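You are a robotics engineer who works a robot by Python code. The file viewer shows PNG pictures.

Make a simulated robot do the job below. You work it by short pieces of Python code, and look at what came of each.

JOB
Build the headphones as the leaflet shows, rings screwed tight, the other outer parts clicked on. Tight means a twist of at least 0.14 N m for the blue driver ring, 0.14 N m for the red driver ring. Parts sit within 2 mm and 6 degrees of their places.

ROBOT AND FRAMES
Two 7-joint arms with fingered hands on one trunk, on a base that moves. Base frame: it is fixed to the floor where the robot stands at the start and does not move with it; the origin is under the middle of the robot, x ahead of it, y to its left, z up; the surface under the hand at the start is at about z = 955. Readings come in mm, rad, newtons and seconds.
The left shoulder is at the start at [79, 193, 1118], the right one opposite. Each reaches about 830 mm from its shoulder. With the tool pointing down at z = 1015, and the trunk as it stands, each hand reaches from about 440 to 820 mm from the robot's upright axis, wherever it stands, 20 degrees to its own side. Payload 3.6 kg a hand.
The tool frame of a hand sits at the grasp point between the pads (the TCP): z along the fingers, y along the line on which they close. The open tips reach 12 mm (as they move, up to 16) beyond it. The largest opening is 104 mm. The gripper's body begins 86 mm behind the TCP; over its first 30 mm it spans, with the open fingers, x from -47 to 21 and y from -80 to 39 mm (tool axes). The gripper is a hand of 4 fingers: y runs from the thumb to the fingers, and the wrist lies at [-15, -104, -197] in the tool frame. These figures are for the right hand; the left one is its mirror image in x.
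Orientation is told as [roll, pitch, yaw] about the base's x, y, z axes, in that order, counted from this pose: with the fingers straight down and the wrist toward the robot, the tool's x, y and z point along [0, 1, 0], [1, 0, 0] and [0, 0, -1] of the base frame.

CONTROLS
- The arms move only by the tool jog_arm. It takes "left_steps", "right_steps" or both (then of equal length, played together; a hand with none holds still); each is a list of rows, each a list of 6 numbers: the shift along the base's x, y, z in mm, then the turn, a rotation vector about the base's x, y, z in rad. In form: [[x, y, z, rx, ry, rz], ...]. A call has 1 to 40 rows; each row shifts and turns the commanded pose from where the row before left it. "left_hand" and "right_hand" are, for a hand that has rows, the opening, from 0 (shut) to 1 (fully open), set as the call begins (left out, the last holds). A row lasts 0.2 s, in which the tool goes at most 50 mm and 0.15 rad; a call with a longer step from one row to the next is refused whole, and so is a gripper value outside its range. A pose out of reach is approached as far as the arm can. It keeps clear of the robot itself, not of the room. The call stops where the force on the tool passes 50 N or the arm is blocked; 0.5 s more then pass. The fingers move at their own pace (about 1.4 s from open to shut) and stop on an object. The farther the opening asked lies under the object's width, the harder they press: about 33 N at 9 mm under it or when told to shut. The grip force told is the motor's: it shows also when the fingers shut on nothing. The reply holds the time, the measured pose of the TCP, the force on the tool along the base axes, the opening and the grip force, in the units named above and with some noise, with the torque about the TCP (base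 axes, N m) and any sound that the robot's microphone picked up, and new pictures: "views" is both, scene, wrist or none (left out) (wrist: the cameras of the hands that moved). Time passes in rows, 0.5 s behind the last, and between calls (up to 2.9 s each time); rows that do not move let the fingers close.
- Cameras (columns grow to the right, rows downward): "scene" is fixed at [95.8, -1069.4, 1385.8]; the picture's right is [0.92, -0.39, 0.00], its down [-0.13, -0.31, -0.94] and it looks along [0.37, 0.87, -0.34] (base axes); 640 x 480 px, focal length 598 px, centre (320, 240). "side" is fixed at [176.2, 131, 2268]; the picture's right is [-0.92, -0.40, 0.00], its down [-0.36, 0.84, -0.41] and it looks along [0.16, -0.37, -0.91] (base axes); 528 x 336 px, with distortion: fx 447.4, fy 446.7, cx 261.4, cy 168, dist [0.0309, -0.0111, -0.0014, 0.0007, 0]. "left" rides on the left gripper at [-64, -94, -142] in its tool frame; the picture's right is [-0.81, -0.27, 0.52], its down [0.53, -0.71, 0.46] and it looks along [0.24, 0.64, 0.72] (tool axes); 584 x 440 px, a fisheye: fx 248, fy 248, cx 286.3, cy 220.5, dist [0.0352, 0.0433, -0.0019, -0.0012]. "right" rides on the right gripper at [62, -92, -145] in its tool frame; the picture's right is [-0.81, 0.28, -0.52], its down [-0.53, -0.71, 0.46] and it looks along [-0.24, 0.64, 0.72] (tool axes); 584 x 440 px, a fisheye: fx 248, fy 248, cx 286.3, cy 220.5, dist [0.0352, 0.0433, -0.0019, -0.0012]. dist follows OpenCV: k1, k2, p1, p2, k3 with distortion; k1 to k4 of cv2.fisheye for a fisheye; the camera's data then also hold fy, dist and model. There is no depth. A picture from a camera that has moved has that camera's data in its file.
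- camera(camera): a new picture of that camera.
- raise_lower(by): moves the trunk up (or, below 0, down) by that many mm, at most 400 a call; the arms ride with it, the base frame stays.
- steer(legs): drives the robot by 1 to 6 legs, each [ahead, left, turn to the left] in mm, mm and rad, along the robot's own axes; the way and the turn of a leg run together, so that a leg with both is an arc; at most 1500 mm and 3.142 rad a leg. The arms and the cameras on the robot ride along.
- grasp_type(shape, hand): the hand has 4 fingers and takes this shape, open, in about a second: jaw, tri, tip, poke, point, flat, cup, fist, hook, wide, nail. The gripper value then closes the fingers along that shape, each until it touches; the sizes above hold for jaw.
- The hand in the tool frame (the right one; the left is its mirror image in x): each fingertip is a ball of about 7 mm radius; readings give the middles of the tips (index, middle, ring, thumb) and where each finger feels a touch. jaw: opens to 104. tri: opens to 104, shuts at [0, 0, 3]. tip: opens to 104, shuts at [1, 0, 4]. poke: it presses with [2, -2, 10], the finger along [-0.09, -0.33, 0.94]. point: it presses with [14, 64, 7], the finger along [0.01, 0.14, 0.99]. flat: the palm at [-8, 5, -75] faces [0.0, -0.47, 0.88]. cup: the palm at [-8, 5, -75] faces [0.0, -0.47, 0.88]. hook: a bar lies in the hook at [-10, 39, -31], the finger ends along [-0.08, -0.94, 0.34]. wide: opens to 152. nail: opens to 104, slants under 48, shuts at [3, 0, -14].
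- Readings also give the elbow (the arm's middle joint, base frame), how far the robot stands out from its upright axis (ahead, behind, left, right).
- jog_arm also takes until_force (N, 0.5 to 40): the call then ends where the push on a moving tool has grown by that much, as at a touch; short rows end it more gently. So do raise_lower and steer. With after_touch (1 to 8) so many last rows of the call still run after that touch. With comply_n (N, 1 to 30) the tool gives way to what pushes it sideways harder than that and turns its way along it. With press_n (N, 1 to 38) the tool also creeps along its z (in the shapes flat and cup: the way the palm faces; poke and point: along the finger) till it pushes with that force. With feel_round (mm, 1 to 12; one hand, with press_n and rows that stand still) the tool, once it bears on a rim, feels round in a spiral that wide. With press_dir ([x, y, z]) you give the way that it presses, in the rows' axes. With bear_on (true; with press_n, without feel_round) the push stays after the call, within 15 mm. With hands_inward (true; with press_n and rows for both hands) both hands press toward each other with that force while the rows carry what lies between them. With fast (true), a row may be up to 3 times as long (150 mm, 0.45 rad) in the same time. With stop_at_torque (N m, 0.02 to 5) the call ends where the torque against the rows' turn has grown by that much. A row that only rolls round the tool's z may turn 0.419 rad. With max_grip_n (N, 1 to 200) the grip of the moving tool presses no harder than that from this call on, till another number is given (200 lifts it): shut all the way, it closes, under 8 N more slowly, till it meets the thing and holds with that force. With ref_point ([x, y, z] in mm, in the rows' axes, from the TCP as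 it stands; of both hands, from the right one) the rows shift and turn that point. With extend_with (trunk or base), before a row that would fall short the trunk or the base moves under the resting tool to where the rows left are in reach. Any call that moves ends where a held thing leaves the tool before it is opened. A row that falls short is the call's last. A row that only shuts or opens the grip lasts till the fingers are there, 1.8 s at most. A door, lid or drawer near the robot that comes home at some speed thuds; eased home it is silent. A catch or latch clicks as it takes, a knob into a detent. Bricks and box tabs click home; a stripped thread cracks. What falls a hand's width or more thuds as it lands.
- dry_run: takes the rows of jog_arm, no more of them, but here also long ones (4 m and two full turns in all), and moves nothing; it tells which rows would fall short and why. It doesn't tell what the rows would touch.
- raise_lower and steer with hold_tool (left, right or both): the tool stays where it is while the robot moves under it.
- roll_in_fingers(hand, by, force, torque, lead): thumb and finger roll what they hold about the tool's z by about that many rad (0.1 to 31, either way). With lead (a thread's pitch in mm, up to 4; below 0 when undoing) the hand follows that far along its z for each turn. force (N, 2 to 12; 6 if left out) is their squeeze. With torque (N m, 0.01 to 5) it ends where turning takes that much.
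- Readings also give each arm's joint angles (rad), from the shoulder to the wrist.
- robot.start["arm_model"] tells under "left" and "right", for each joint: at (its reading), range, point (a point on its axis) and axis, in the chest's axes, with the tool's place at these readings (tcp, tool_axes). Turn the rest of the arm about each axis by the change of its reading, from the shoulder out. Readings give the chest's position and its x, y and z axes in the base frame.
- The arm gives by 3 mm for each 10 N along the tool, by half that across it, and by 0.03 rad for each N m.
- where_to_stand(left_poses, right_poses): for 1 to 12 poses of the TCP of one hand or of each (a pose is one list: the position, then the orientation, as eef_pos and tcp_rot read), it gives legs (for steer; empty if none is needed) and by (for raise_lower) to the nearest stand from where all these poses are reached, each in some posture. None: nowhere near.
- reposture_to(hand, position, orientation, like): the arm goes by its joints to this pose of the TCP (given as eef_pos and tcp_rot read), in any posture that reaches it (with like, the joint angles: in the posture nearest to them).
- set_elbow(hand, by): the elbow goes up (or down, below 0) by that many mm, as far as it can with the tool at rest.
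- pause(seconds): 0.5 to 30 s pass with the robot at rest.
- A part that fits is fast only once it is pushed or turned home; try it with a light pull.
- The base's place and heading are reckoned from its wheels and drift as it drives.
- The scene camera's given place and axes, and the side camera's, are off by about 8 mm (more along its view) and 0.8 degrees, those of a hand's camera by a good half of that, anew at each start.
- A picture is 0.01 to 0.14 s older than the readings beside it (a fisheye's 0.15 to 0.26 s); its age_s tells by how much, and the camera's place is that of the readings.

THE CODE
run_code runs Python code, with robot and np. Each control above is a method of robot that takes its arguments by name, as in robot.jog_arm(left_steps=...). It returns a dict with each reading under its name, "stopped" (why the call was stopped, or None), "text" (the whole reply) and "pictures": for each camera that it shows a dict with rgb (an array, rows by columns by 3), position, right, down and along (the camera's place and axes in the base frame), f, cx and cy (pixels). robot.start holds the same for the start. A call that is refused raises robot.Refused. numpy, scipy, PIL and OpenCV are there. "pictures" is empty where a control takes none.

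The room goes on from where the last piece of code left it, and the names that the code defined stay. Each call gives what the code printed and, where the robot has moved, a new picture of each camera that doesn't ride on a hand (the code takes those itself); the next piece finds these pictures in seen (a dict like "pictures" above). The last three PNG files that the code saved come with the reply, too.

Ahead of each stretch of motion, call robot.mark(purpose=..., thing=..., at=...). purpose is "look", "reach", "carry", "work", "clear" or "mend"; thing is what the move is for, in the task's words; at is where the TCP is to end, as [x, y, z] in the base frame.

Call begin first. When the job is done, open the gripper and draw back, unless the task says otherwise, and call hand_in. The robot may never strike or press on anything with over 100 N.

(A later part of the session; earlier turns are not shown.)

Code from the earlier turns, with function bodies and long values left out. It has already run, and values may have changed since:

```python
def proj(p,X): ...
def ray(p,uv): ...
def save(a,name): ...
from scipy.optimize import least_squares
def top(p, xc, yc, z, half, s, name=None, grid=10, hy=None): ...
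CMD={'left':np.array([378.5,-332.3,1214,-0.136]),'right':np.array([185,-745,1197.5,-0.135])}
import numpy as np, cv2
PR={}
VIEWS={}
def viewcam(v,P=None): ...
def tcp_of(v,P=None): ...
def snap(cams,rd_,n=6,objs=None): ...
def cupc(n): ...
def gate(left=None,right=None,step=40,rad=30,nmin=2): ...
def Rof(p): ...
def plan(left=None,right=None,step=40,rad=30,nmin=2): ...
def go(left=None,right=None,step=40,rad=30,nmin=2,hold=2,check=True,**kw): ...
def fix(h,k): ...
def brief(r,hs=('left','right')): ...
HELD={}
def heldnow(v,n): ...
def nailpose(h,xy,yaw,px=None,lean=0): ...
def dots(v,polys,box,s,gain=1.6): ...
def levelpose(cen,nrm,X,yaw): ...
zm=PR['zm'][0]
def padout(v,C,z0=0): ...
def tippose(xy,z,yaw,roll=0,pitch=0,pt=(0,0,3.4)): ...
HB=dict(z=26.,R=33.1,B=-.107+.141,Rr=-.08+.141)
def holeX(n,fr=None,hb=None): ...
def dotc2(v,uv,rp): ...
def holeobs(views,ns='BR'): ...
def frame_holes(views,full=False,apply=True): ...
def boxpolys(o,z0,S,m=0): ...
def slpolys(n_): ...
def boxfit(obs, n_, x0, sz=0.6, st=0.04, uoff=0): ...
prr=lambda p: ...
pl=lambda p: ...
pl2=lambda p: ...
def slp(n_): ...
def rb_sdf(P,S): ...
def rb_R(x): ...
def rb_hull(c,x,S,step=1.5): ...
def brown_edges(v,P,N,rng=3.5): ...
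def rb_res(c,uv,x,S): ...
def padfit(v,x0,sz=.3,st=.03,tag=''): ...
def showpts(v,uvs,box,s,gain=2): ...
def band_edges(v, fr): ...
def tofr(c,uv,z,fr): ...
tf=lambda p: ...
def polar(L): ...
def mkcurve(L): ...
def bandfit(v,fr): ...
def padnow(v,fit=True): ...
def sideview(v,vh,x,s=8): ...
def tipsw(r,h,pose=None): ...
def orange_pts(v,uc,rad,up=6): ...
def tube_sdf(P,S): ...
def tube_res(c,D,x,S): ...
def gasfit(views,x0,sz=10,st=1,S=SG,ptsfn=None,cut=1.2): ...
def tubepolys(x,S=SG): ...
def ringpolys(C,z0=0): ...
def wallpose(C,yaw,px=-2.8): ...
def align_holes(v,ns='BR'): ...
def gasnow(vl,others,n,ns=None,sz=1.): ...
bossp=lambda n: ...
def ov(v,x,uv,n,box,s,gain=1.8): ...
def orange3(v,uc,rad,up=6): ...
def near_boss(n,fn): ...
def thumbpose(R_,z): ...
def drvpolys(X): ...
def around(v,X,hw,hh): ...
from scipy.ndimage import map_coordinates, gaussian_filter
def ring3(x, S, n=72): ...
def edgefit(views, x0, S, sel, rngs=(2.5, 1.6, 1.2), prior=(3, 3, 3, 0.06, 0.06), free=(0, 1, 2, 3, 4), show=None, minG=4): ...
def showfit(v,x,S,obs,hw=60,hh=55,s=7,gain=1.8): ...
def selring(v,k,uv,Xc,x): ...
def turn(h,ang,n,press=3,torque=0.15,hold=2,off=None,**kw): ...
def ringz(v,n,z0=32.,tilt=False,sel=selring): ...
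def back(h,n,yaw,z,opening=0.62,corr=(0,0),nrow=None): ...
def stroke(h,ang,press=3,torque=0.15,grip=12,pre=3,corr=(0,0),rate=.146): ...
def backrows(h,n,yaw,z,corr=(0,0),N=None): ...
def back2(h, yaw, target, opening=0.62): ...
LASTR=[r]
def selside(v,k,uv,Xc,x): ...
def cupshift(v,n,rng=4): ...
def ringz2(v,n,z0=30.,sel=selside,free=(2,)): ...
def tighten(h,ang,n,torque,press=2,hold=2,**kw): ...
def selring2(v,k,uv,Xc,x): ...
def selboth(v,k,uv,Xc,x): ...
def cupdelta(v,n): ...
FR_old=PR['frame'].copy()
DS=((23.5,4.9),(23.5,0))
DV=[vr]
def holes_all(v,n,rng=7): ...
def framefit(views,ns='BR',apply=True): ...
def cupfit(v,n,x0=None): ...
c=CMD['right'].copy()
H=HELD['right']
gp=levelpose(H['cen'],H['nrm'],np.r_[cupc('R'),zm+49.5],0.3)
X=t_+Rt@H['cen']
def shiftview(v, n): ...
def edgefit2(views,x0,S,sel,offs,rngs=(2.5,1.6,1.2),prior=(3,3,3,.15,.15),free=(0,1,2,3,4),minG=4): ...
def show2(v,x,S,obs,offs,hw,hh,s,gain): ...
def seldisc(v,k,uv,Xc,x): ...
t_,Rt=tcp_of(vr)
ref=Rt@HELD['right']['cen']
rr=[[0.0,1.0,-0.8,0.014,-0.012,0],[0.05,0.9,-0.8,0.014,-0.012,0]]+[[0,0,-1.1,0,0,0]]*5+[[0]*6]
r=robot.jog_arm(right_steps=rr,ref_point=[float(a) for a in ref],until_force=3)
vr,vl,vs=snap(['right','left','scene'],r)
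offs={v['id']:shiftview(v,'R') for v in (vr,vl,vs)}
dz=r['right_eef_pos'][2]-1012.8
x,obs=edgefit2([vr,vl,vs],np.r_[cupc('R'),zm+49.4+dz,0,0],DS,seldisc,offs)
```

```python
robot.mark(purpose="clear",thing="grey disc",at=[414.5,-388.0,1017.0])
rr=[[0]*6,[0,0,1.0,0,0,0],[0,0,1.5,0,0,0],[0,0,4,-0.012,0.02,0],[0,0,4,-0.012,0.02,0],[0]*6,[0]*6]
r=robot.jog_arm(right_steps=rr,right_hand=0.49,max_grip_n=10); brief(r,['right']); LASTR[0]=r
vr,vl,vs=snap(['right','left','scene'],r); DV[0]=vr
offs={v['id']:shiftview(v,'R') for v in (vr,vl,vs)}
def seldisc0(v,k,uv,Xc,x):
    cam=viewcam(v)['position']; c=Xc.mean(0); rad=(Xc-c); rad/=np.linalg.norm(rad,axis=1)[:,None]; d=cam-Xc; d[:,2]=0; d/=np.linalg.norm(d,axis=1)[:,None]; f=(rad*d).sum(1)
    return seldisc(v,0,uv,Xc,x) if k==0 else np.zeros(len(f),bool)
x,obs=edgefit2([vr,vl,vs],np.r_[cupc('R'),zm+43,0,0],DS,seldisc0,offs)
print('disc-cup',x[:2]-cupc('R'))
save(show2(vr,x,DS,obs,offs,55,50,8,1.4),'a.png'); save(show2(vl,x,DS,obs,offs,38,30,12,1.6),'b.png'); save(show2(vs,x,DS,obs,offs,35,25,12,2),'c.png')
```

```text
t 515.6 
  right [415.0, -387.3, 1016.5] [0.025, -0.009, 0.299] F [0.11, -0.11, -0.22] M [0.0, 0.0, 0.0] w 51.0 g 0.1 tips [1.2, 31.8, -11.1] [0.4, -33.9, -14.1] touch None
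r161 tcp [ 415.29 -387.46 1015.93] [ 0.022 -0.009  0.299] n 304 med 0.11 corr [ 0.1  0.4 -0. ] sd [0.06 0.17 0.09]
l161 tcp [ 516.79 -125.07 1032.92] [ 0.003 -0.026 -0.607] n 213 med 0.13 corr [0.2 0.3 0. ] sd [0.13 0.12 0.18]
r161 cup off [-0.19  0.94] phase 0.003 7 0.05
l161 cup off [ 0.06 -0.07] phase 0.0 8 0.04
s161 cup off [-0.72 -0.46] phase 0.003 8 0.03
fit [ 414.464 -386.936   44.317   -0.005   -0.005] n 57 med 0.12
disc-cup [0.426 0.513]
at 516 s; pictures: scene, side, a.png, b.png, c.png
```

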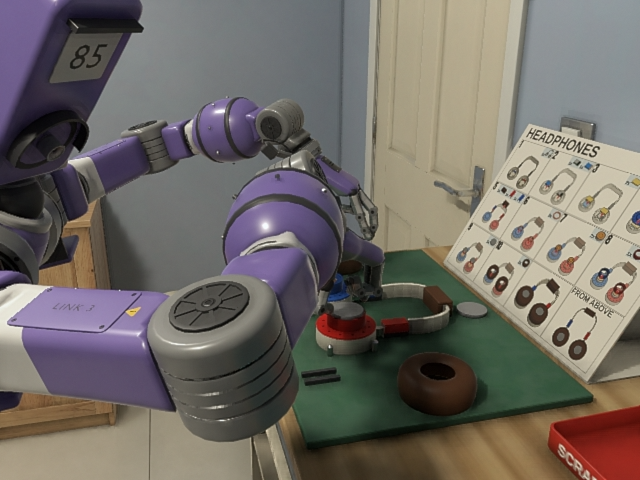

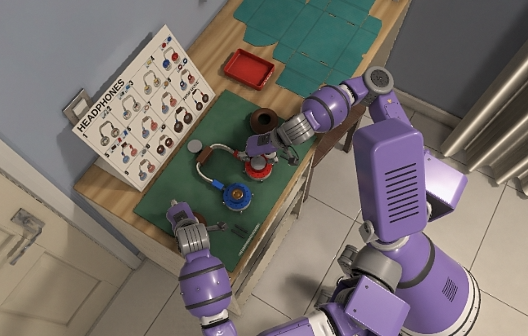

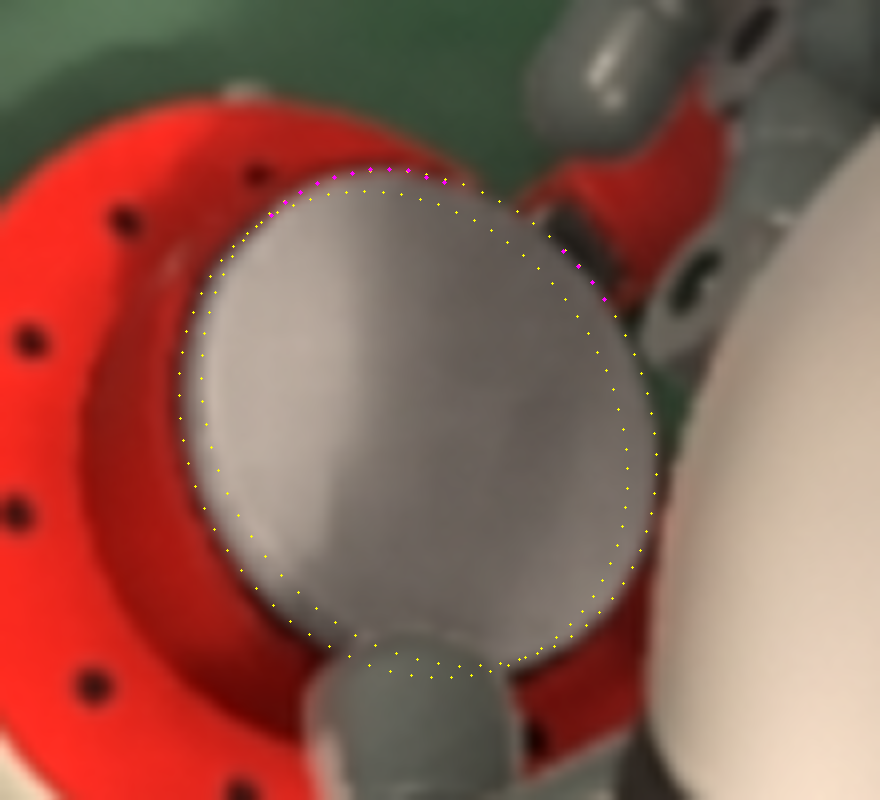

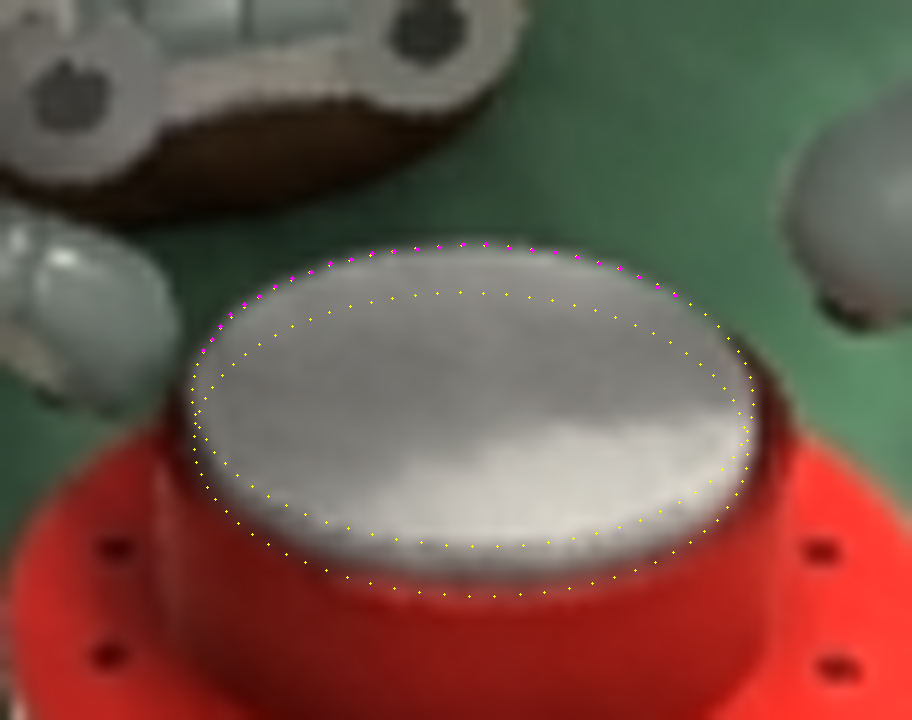

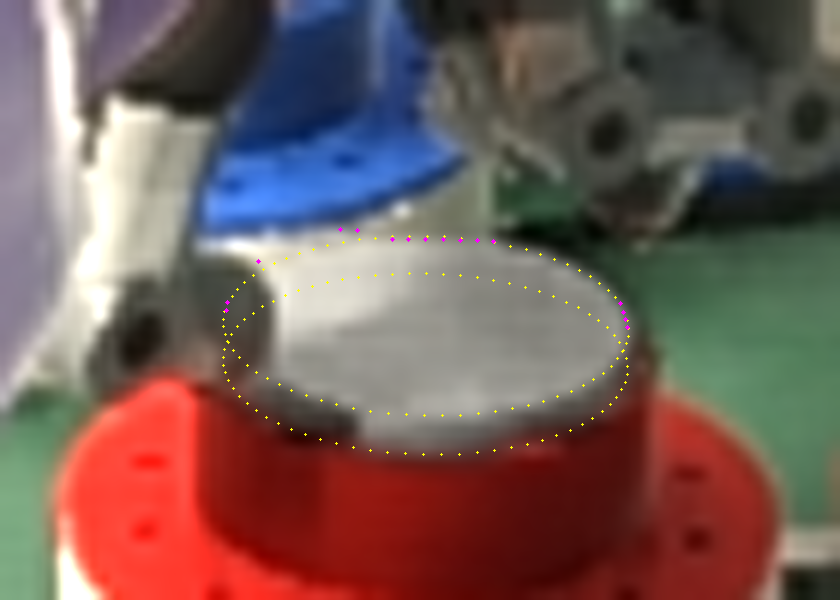

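```python
robot.mark(purpose="work",thing="grey disc",at=[414.6,-388.5,1007.0])
rr=[[0,-0.4,-0.5,-0.01,0.003,0],[0,-0.4,-1.0,-0.01,0.003,0],[0,0,-1.8,0,0,0],[0,0,-1.8,0,0,0]]+[[0,0,-1.0,0,0,0]]*7+[[0]*6]
r=robot.jog_arm(right_steps=rr,right_hand=0.14,until_force=9); brief(r,['right']); LASTR[0]=r
vr,vl,vs=snap(['right','left','scene'],r); DV[0]=vr
offs={v['id']:shiftview(v,'R') for v in (vr,vl,vs)}
x,obs=edgefit2([vr,vl,vs],np.r_[cupc('R'),zm+43.5,0,0],DS,seldisc0,offs)
print('disc-cup',x[:2]-cupc('R'))
save(show2(vr,x,DS,obs,offs,55,50,8,1.4),'a.png'); save(show2(vl,x,DS,obs,offs,38,30,12,1.6),'b.png'); save(show2(vs,x,DS,obs,offs,35,25,12,2),'c.png')
```

```text
t 518.7 stopped in row 12 (right hand): the force on the tool changed by as much as was asked; the commanded pose now lies on the row's line, as far along as the tool got
  right [416.2, -388.4, 1010.4] [0.006, -0.005, 0.301] F [-1.3, 0.3, 3.4] M [-0.02, -0.03, -0.02] w 15.1 g 0.0 tips [3.5, 15.0, -13.2] [2.8, -16.0, -14.3] touch [[6.2, 11.2, -6.1], None, None, None]
r162 tcp [ 415.46 -387.71 1009.94] [ 0.003 -0.004  0.299] n 253 med 0.22 corr [ 1.5  1.3 -0. ] sd [0.14 0.14 0.09]
l162 tcp [ 516.8  -125.03 1033.22] [ 0.003 -0.026 -0.607] n 213 med 0.12 corr [ 0.5  0.2 -0. ] sd [0.13 0.12 0.18]
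r162 cup off [-0.01  1.91] phase 0.004 6 0.1
l162 cup off [ 0.05 -0.12] phase -0.002 8 0.08
s162 cup off [-0.76 -0.49] phase 0.005 8 0.03
fit [ 412.633 -386.487   45.002    0.02    -0.054] n 46 med 0.25
disc-cup [-1.404  0.961]
at 519 s; pictures: scene, side, a.png, b.png, c.png
```

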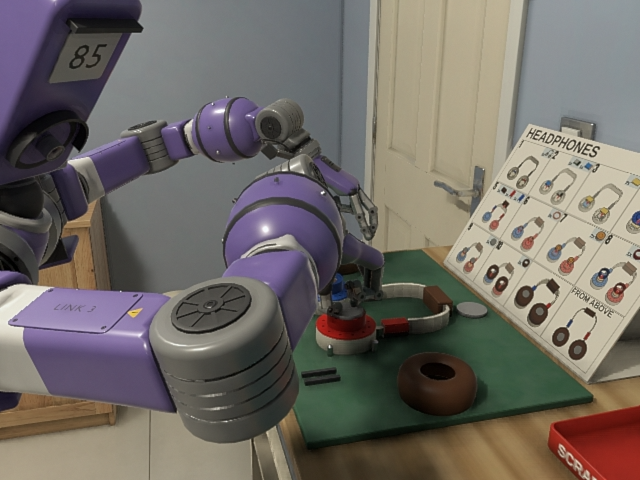

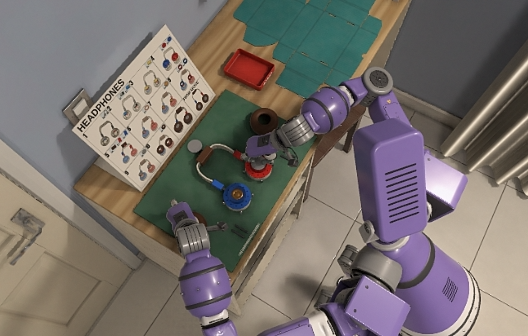

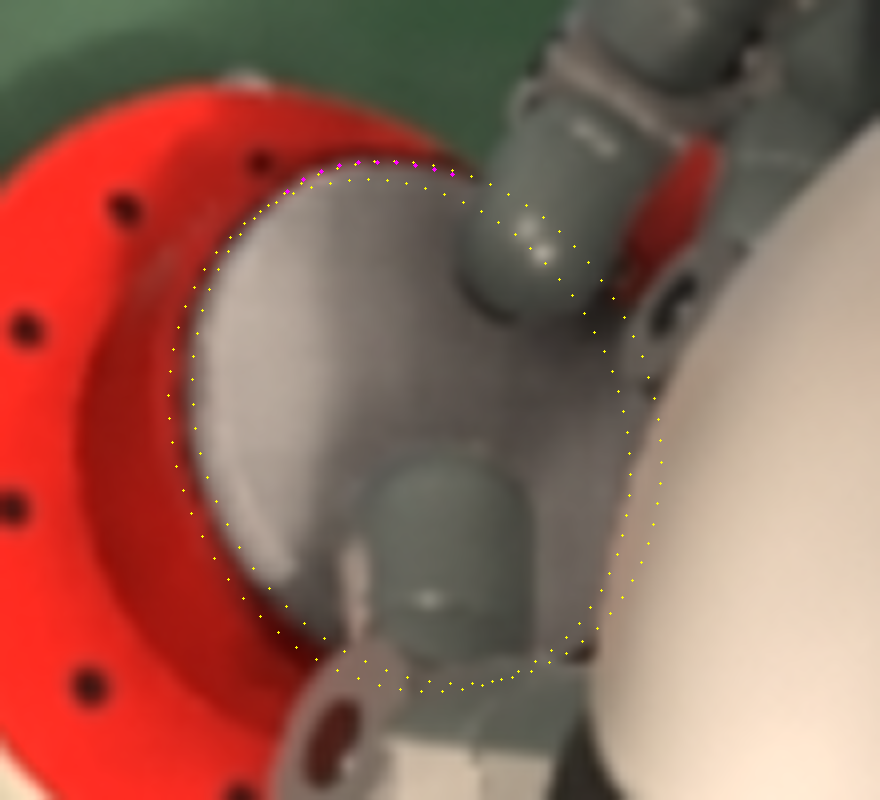

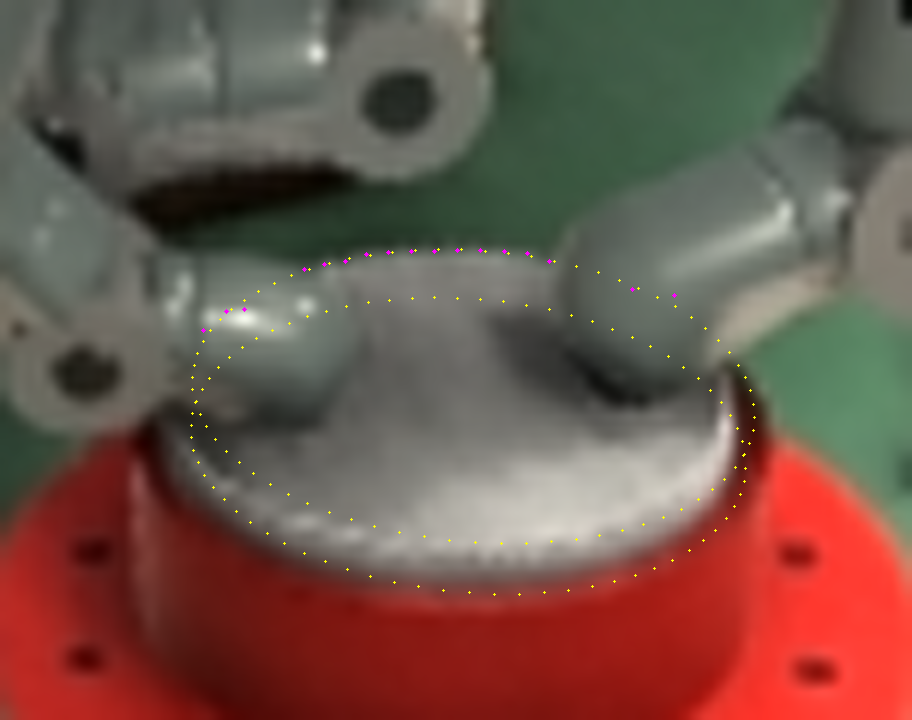

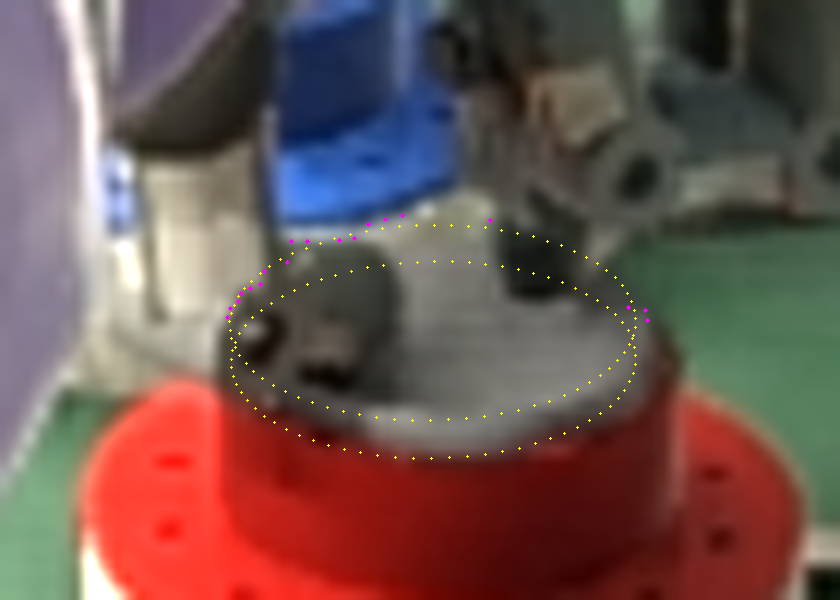

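```python
def prof(v,C,R_,offs,angs,zs):
    # colour along vertical lines on the cylinder of radius R_, on the side facing the camera
    c=dict(viewcam(v)); c['position']=c['position']-offs; d=c['position'][:2]-C; a0=np.arctan2(d[1],d[0]); out=[]
    for a in a0+np.array(angs):
        P=np.c_[np.full(len(zs),C[0]+R_*np.cos(a)),np.full(len(zs),C[1]+R_*np.sin(a)),zm+zs]; uv=proj(c,P)
        out.append(np.stack([map_coordinates(v['pic']['rgb'][...,k].astype(float),[uv[:,1],uv[:,0]],order=3) for k in range(3)],1))
    return np.array(out)
def unroll(v,C,R_,offs,z0=20,z1=60,s=14,gain=1.6,half=1.2):
    zs=np.arange(z1,z0,-1/s); angs=np.arange(-half,half,1/(R_*s)); c=dict(viewcam(v)); c['position']=c['position']-offs; d=c['position'][:2]-C; a0=np.arctan2(d[1],d[0])
    A,Z=np.meshgrid(a0+angs,zs); uv=proj(c,np.c_[C[0]+R_*np.cos(A.ravel()),C[1]+R_*np.sin(A.ravel()),zm+Z.ravel()]).astype(np.float32)
    a=cv2.remap(v['pic']['rgb'].astype(np.float32),uv[:,0].reshape(A.shape),uv[:,1].reshape(A.shape),cv2.INTER_CUBIC); a=np.ascontiguousarray(np.clip(a*gain,0,255).astype(np.uint8))
    for z in range(z0,z1,2):
        i=int((z1-z)*s); cv2.line(a,(0,i),(14,i),(255,255,0),1); cv2.putText(a,str(z),(16,i+4),0,.4,(255,255,0),1); cv2.line(a,(a.shape[1]//2-6,i),(a.shape[1]//2+6,i),(255,255,0),1)
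    return a
C=cupc('R'); O={k:shiftview(VIEWS[k],'R') for k in ('l156','l161','s156','s161','r161')}
row1=[unroll(VIEWS[k],C,27.1,O[k],half=1.0) for k in ('l156','l161')]; row2=[unroll(VIEWS[k],C,27.1,O[k],half=1.0,gain=2) for k in ('s156','s161')]
save(np.vstack([np.hstack(row1),np.hstack(row2)]),'a.png')
row=[unroll(VIEWS[k],C,23.5,O[k],z0=30,half=1.0,s=12,gain=g) for k,g in (('l161',1.6),('s161',2),('r161',1.5))]
save(np.hstack(row),'b.png')
```

```text
l156 cup off [0.02 0.03] phase -0.0 8 0.06
l161 cup off [ 0.06 -0.07] phase 0.0 8 0.04
s156 cup off [-0.79 -0.4 ] phase 0.006 5 0.06
s161 cup off [-0.72 -0.46] phase 0.003 8 0.03
r161 cup off [-0.19  0.94] phase 0.003 7 0.05
at 519 s; pictures: a.png, b.png
```

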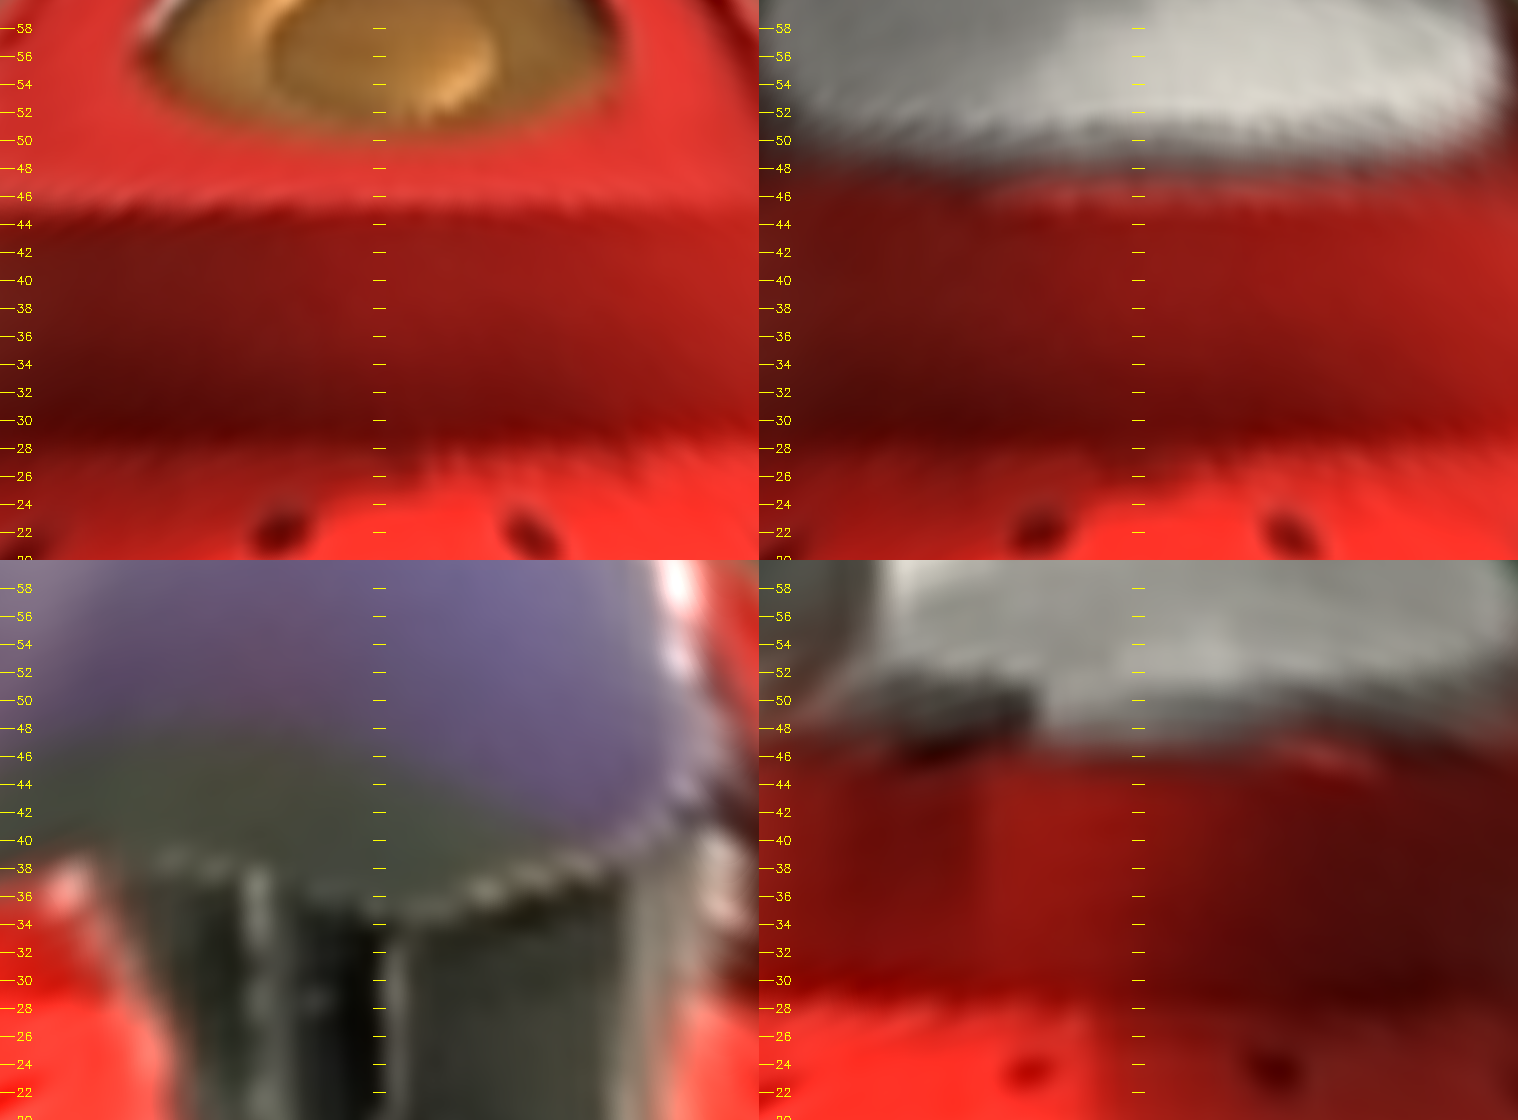

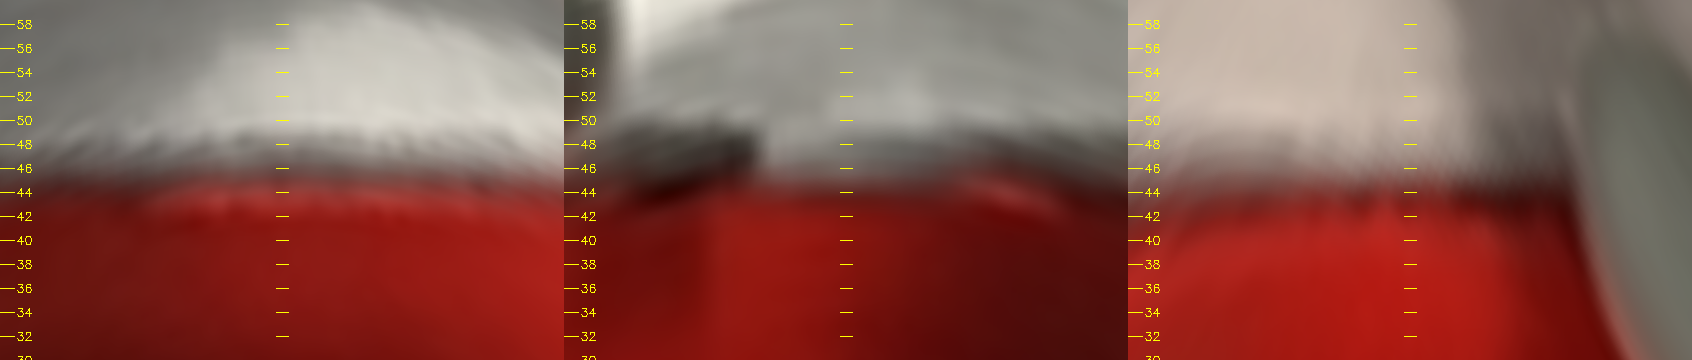

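```python
rr=[[0,0,0,0.004,-0.012,0]]*2+[[0]*6]*5
r=robot.jog_arm(right_steps=rr,press_n=18); brief(r,['right']); LASTR[0]=r
vr,vl,vs=snap(['right','left','scene'],r); DV[0]=vr
O2={v['id']:shiftview(v,'R') for v in (vr,vl,vs)}
row=[unroll(v,C,23.5,O2[v['id']],z0=30,half=1.0,s=12,gain=g) for v,g in ((vl,1.6),(vs,2),(vr,1.5))]
row0=[unroll(VIEWS[k],C,23.5,O[k],z0=30,half=1.0,s=12,gain=g) for k,g in (('l161',1.6),('s161',2),('r161',1.5))]
save(np.vstack([np.hstack(row0),np.hstack(row)]),'a.png')
save(dots(vl,[],around(vl,np.r_[C,zm+45],45,35),10,1.6),'b.png')
```

```text
t 520.3 
  right [416.2, -388.2, 1008.9] [0.009, -0.033, 0.298] F [0.31, -1.6, 16.64] M [0.06, 0.03, -0.02] w 15.4 g 0.1 tips [2.9, 14.4, -13.5] [3.1, -14.8, -15.6] touch [[6.2, 10.7, -7.6], None, None, [0.9, -16.0, -7.7]]
r163 tcp [ 416.36 -387.43 1008.13] [ 0.005 -0.033  0.298] n 238 med 0.2 corr [ 1.   2.  -0.7] sd [0.14 0.13 0.09]
l163 tcp [ 516.01 -125.07 1033.76] [ 0.004 -0.028 -0.607] n 220 med 0.16 corr [-0.1  0.6 -0.2] sd [0.13 0.12 0.18]
r163 cup off [0.12 1.96] phase 0.003 6 0.07
l163 cup off [-0.06  0.04] phase -0.001 8 0.05
s163 cup off [-0.86 -0.5 ] phase 0.005 8 0.06
at 520 s; pictures: scene, side, a.png, b.png
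```

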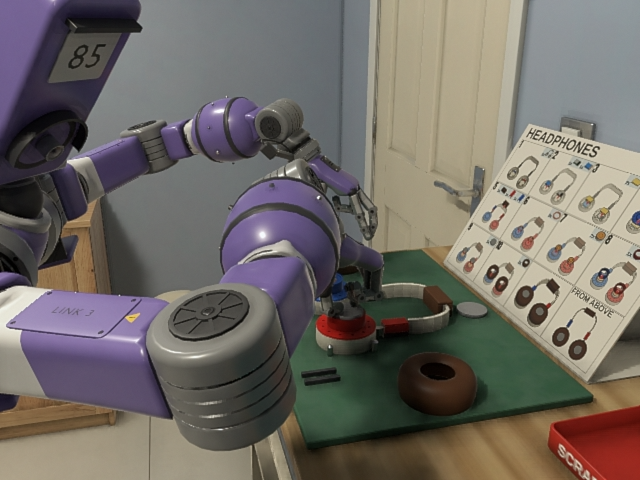

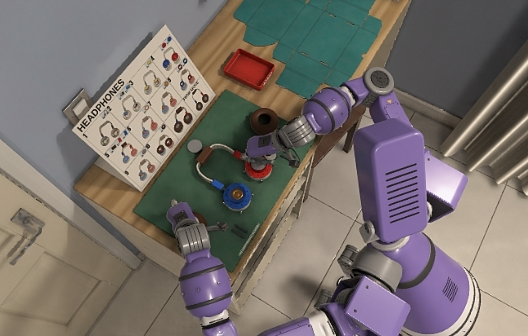

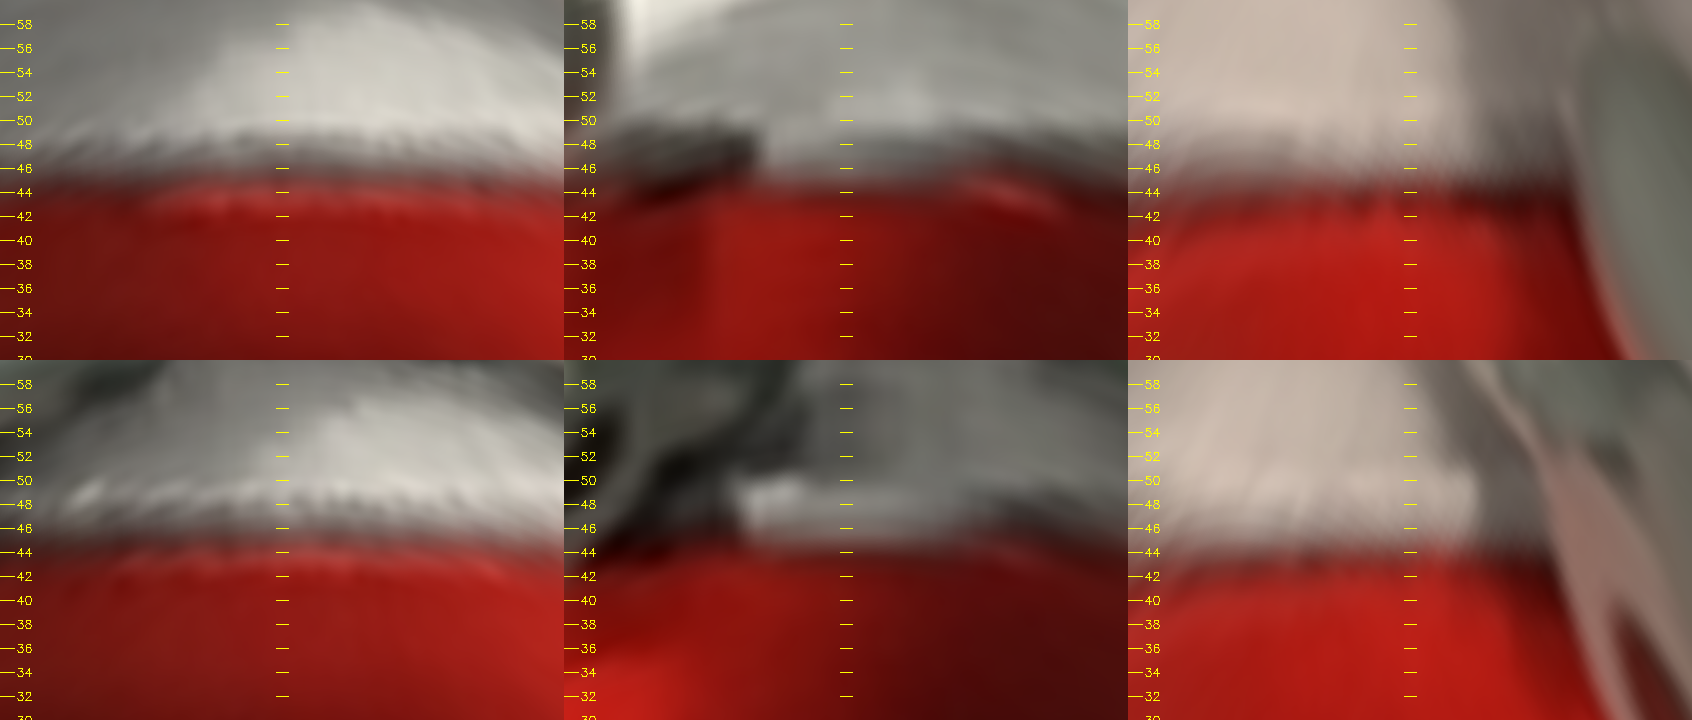

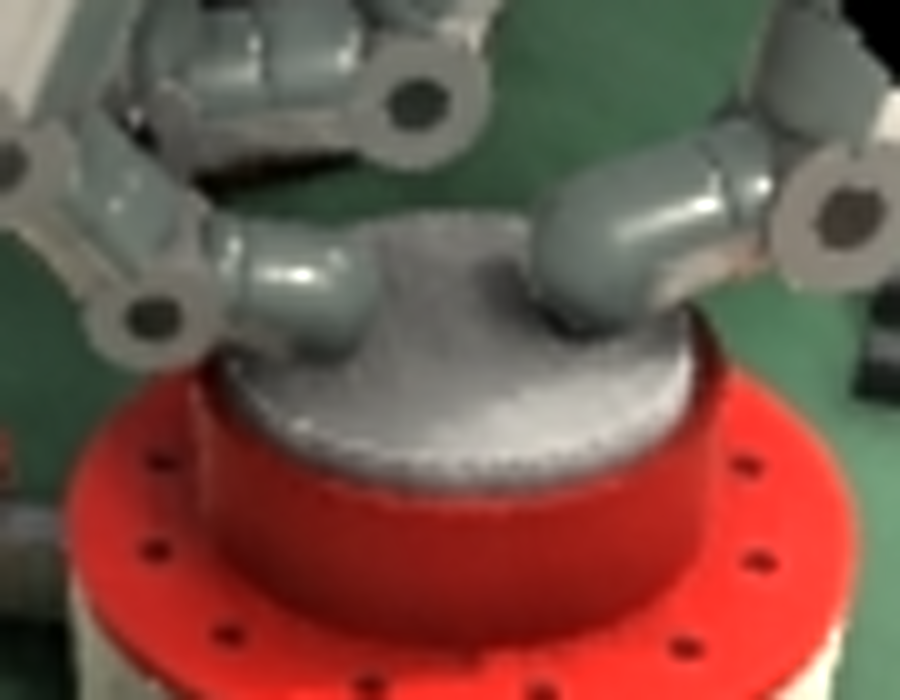

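```python
r=robot.jog_arm(right_steps=[[0]*6]*4,press_n=30); brief(r,['right']); LASTR[0]=r
vl,vs=snap(['left','scene'],r)
O2={v['id']:shiftview(v,'R') for v in (vl,vs)}
row=[unroll(v,C,23.5,O2[v['id']],z0=30,half=1.0,s=12,gain=g) for v,g in ((vl,1.6),(vs,2))]
save(np.vstack([np.hstack(row0[:2]),np.hstack(row)]),'a.png')
```

```text
t 521.4 
  right [416.4, -387.7, 1008.7] [0.011, -0.043, 0.296] F [-0.53, -2.51, 27.32] M [0.03, 0.18, -0.07] w 14.8 g 0.0 tips [3.8, 13.3, -13.4] [1.9, -14.9, -15.7] touch [[5.5, 10.5, -7.2], None, None, [0.4, -15.7, -7.7]]
l164 tcp [ 515.19 -125.01 1034.04] [ 0.004 -0.028 -0.608] n 213 med 0.15 corr [-0.5  0.7  1.9] sd [0.12 0.13 0.19]
l164 cup off [0.   0.15] phase 0.001 8 0.03
s164 cup off [-0.87 -0.67] phase 0.008 8 0.06
at 521 s; pictures: scene, side, a.png
```

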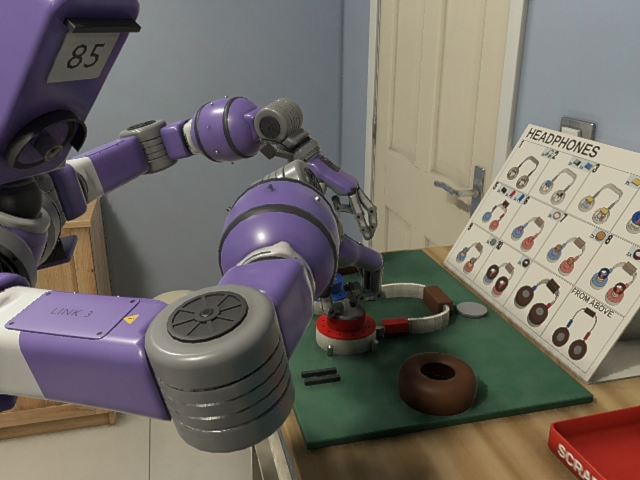

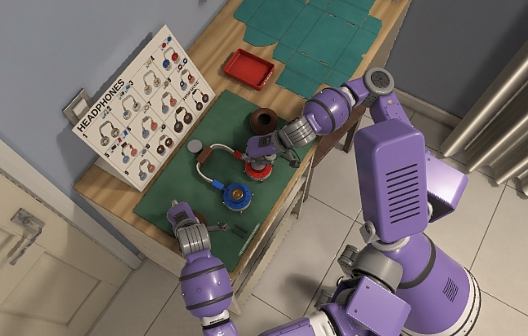

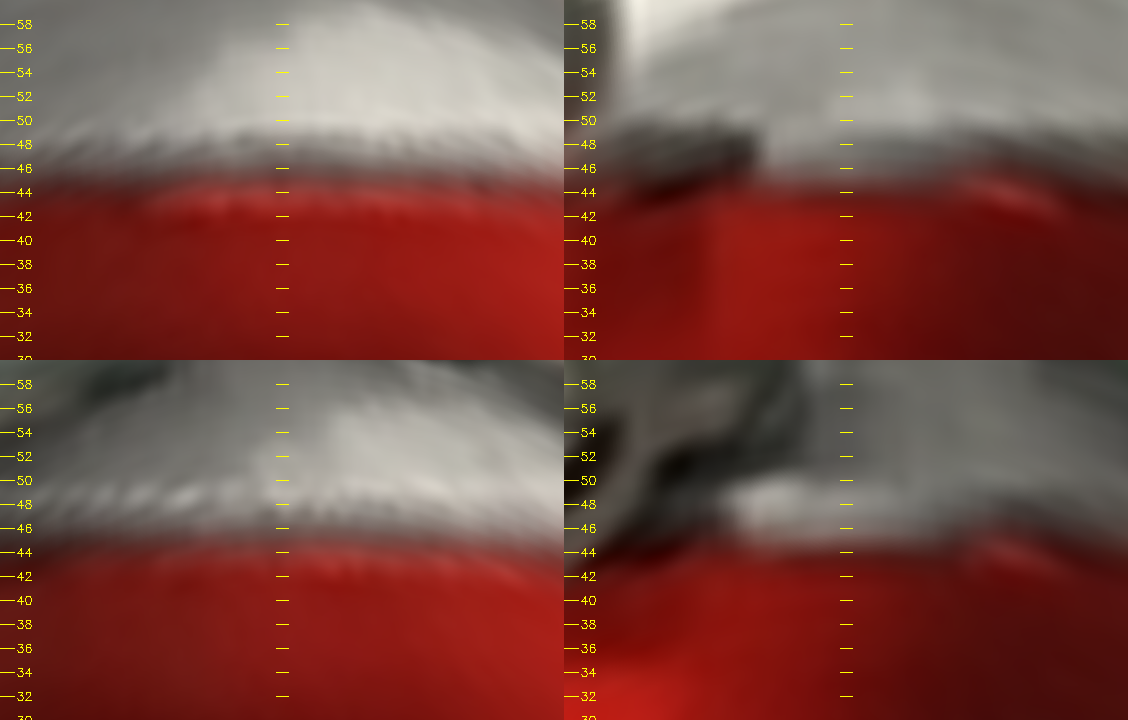

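```python
def tri2(pa,ua,pb,ub):
    A=[];b=[]
    for p,u in ((pa,ua),(pb,ub)):
        d=ray(p,np.array(u,float)); d=d/np.linalg.norm(d); M=np.eye(3)-np.outer(d,d); A.append(M); b.append(M@p['position'])
    return np.linalg.lstsq(np.vstack(A),np.concatenate(b),rcond=None)[0]
vd,=snap(['side'],r)
TL=tri2(viewcam(vs),(529,124),viewcam(vd),(71,129)); BL=tri2(viewcam(vs),(443,265),viewcam(vd),(138,191)); BR=tri2(viewcam(vs),(589,382),viewcam(vd),(216,92)); print(TL,BL,BR)
nL=np.cross(BR-BL,TL-BL); nL/=np.linalg.norm(nL); nL*=-np.sign(nL[0]); print(nL)
c=np.r_[416.4,-387.7,1008.7-6,0.297,0.008,-0.03]; CMD['right']=c.copy()
for yaw in (0.6,0.7,0.8,0.9,1.0,1.1):
    g=nailpose('right',PR['o_discF'][:2],yaw); ok=gate(right=[c+[0,0,35,0,0,0],g+[0,0,50,0,0,0],g])
    P=g[:3]+np.array([[1,63,-20],[1,53,-12],[-36,55,-26],[-36,65,-45],[-47,41,-90]])@Rof(g).T
    print(yaw,ok,'leaflet clearance',((P-BL)@nL).round())
v=VIEWS['r128']; a=top(viewcam(v),630,-377,zm+15,85,6); 
for yaw,col in((0.7,(255,255,0)),(0.9,(0,255,255))):
    g=nailpose('right',PR['o_discF'][:2],yaw)
    for q in g[:3]+np.array([[x_,y_,0] for x_ in(-11,13) for y_ in list(range(-63,-24,3))+list(range(25,63,3))])@Rof(g).T: cv2.circle(a,(int((-377+85-q[1])*6),int((630+85-q[0])*6)),2,col,-1)
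save(a,'a.png'); print(PR['o_hpad'],[ (k,PR[k]) for k in PR if k.startswith('S_') and ('pad' in k or 'band' in k)])
```

```text
[ 868.674 -191.455 1220.124] [ 726.93  -167.936  954.099] [ 662.534 -593.183  963.418]
[-0.868  0.142  0.475]
0.6 True leaflet clearance [21. 23.  6.  9. 39.]
DRY: right hand would fall short: row 9 (row 9: the arm is stretched; short by 3.0 mm and 0.0 rad; the last pose is in reach with the trunk moved by -50.0 mm; with extend_with the robot looks for a place from which the rows are in reach)
0.7 False leaflet clearance [25. 27.  8. 11. 39.]
DRY: right hand would fall short: row 10 (row 10: the arm is stretched; short by 15.0 mm and 0.017 rad; no clear posture reaches the last pose from here; it does with the base 100.0 mm ahead and 0.0 to the left; it does with the tool turned by [0.384, -0.367, 0.0] rad about the base axes; with extend_with the robot looks for a place from which the rows are in reach)
0.8 False leaflet clearance [29. 31.  9. 13. 39.]
DRY: right hand would fall short: row 10 (row 10: the arm is stretched; short by 24.0 mm and 0.052 rad; no clear posture reaches the last pose from here; it does with the base 100.0 mm ahead and 0.0 to the left; it does with the tool turned by [0.07, -0.524, 0.0] rad about the base axes; with extend_with the robot looks for a place from which the rows are in reach)
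0.9 False leaflet clearance [34. 34. 12. 17. 40.]
DRY: right hand would fall short: row 10, 11 (row 10: the arm is stretched; short by 10.0 mm and 0.035 rad; no clear posture reaches the last pose from here; it does with the base 100.0 mm ahead and 0.0 to the left; it does with the tool turned by [0.105, -0.506, 0.0] rad about the base axes; with extend_with the robot looks for a place from which the rows are in reach)
1.0 False leaflet clearance [39. 39. 15. 20. 41.]
DRY: right hand would fall short: row 11, 12 (row 11: the arm is stretched; short by 20.0 mm and 0.07 rad; no clear posture reaches the last pose from here; it does with the base 100.0 mm ahead and 0.0 to the left; it does with the tool turned by [0.157, -0.506, 0.0] rad about the base axes; with extend_with the robot looks for a place from which the rows are in reach)
1.1 False leaflet clearance [44. 43. 18. 24. 43.]
[ 342.9   -338.7      1.845] [('S_band', array([164.993,   2.579,  23.122])), ('S_pad', array([30.373, 11.566, 25.66 ]))]
at 521 s; pictures: scene, side, a.png
```

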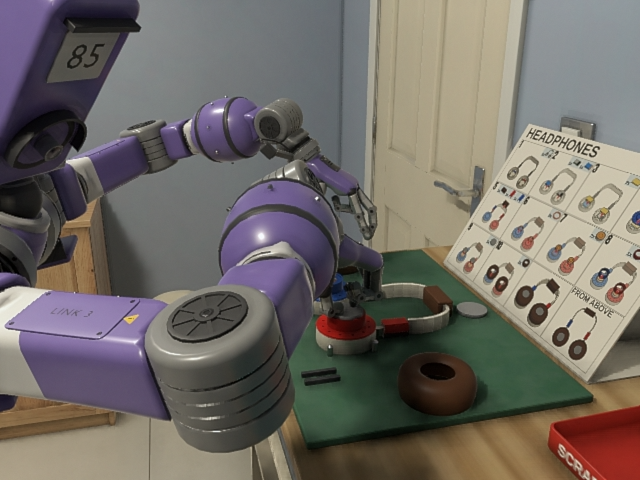

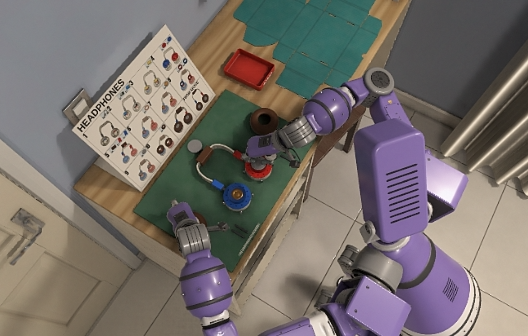

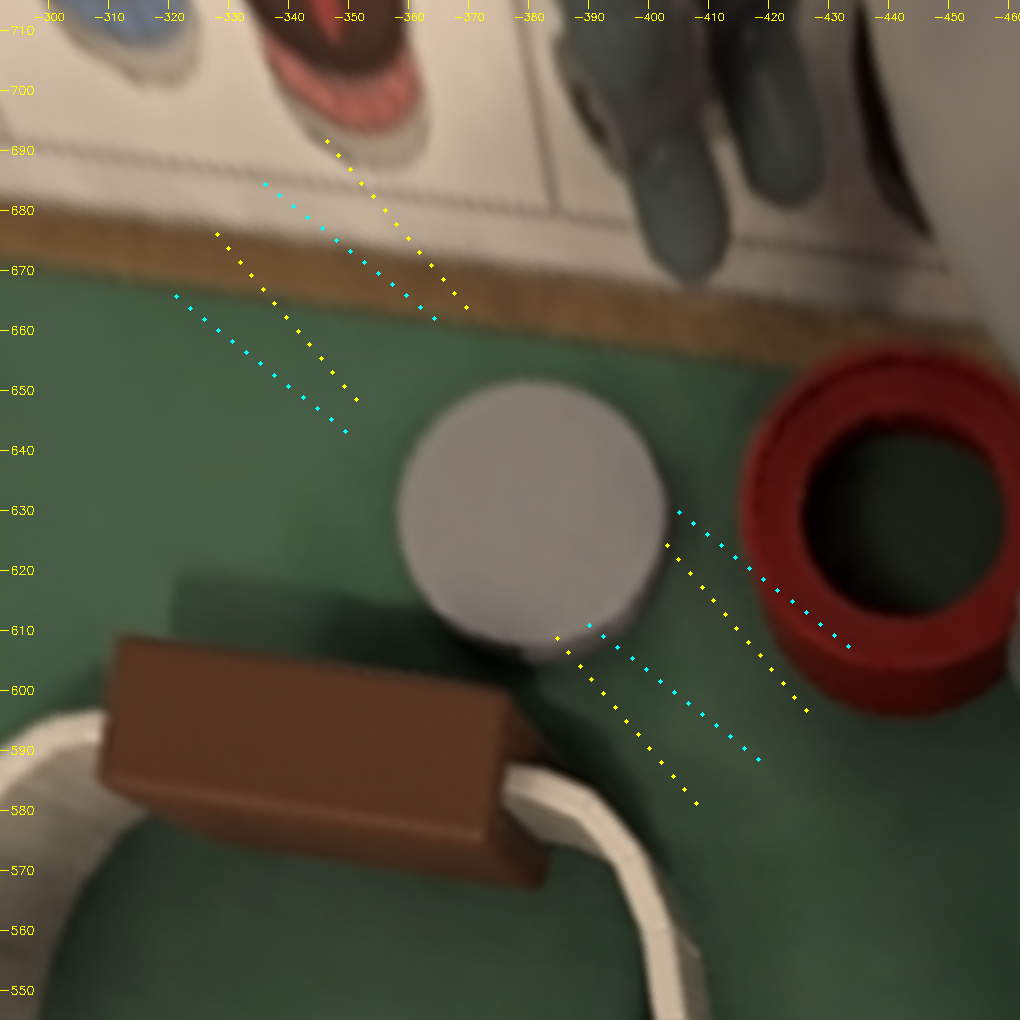

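```python
for yaw,lean in ((0.7,-.05),(0.7,-.1),(0.75,-.1),(0.8,-.1),(0.8,-.15),(0.85,-.15),(0.85,-.2),(0.9,-.2),(0.9,-.25)):
    g=nailpose('right',PR['o_discF'][:2],yaw,px=0.4,lean=lean)
    rows,_=plan(None,[c+[0,0,35,0,0,0],g+[-8,-4,48,0,0,0],g,g+[6,0,0,0,0,0]],30,15,2); tx=robot.dry_run(**rows)['text'].split('\n')[0]
    P=g[:3]+np.array([[1,63,-20],[1,53,-12],[-36,55,-26],[-36,65,-45],[-47,41,-90]])@Rof(g).T
    print(yaw,lean,tx[:110],'leaflet',((P-BL)@nL).round())
v=VIEWS['s157']; save(sideview(v,VIEWS['r157'],-28),'a.png')
```

```text
0.7 -0.05 right hand would fall short: row 15 (row 15: the arm is stretched; short by 4.0 mm and 0.0 rad; the last pose  leaflet [26. 28. 10. 14. 43.]
0.7 -0.1 every row is in reach leaflet [26. 28. 11. 16. 47.]
0.75 -0.1 every row is in reach leaflet [29. 30. 12. 17. 47.]
0.8 -0.1 right hand would fall short: row 16 (row 16: the arm is stretched; short by 4.0 mm and 0.0 rad; the last pose  leaflet [31. 32. 13. 19. 48.]
0.8 -0.15 every row is in reach leaflet [31. 32. 15. 21. 52.]
0.85 -0.15 every row is in reach leaflet [34. 34. 16. 23. 53.]
0.85 -0.2 every row is in reach leaflet [34. 34. 18. 25. 57.]
0.9 -0.2 every row is in reach leaflet [36. 36. 19. 27. 58.]
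0.9 -0.25 every row is in reach leaflet [37. 36. 21. 29. 62.]
camera in tool [-468. -386. -419.]
at 521 s; pictures: scene, side, a.png
```

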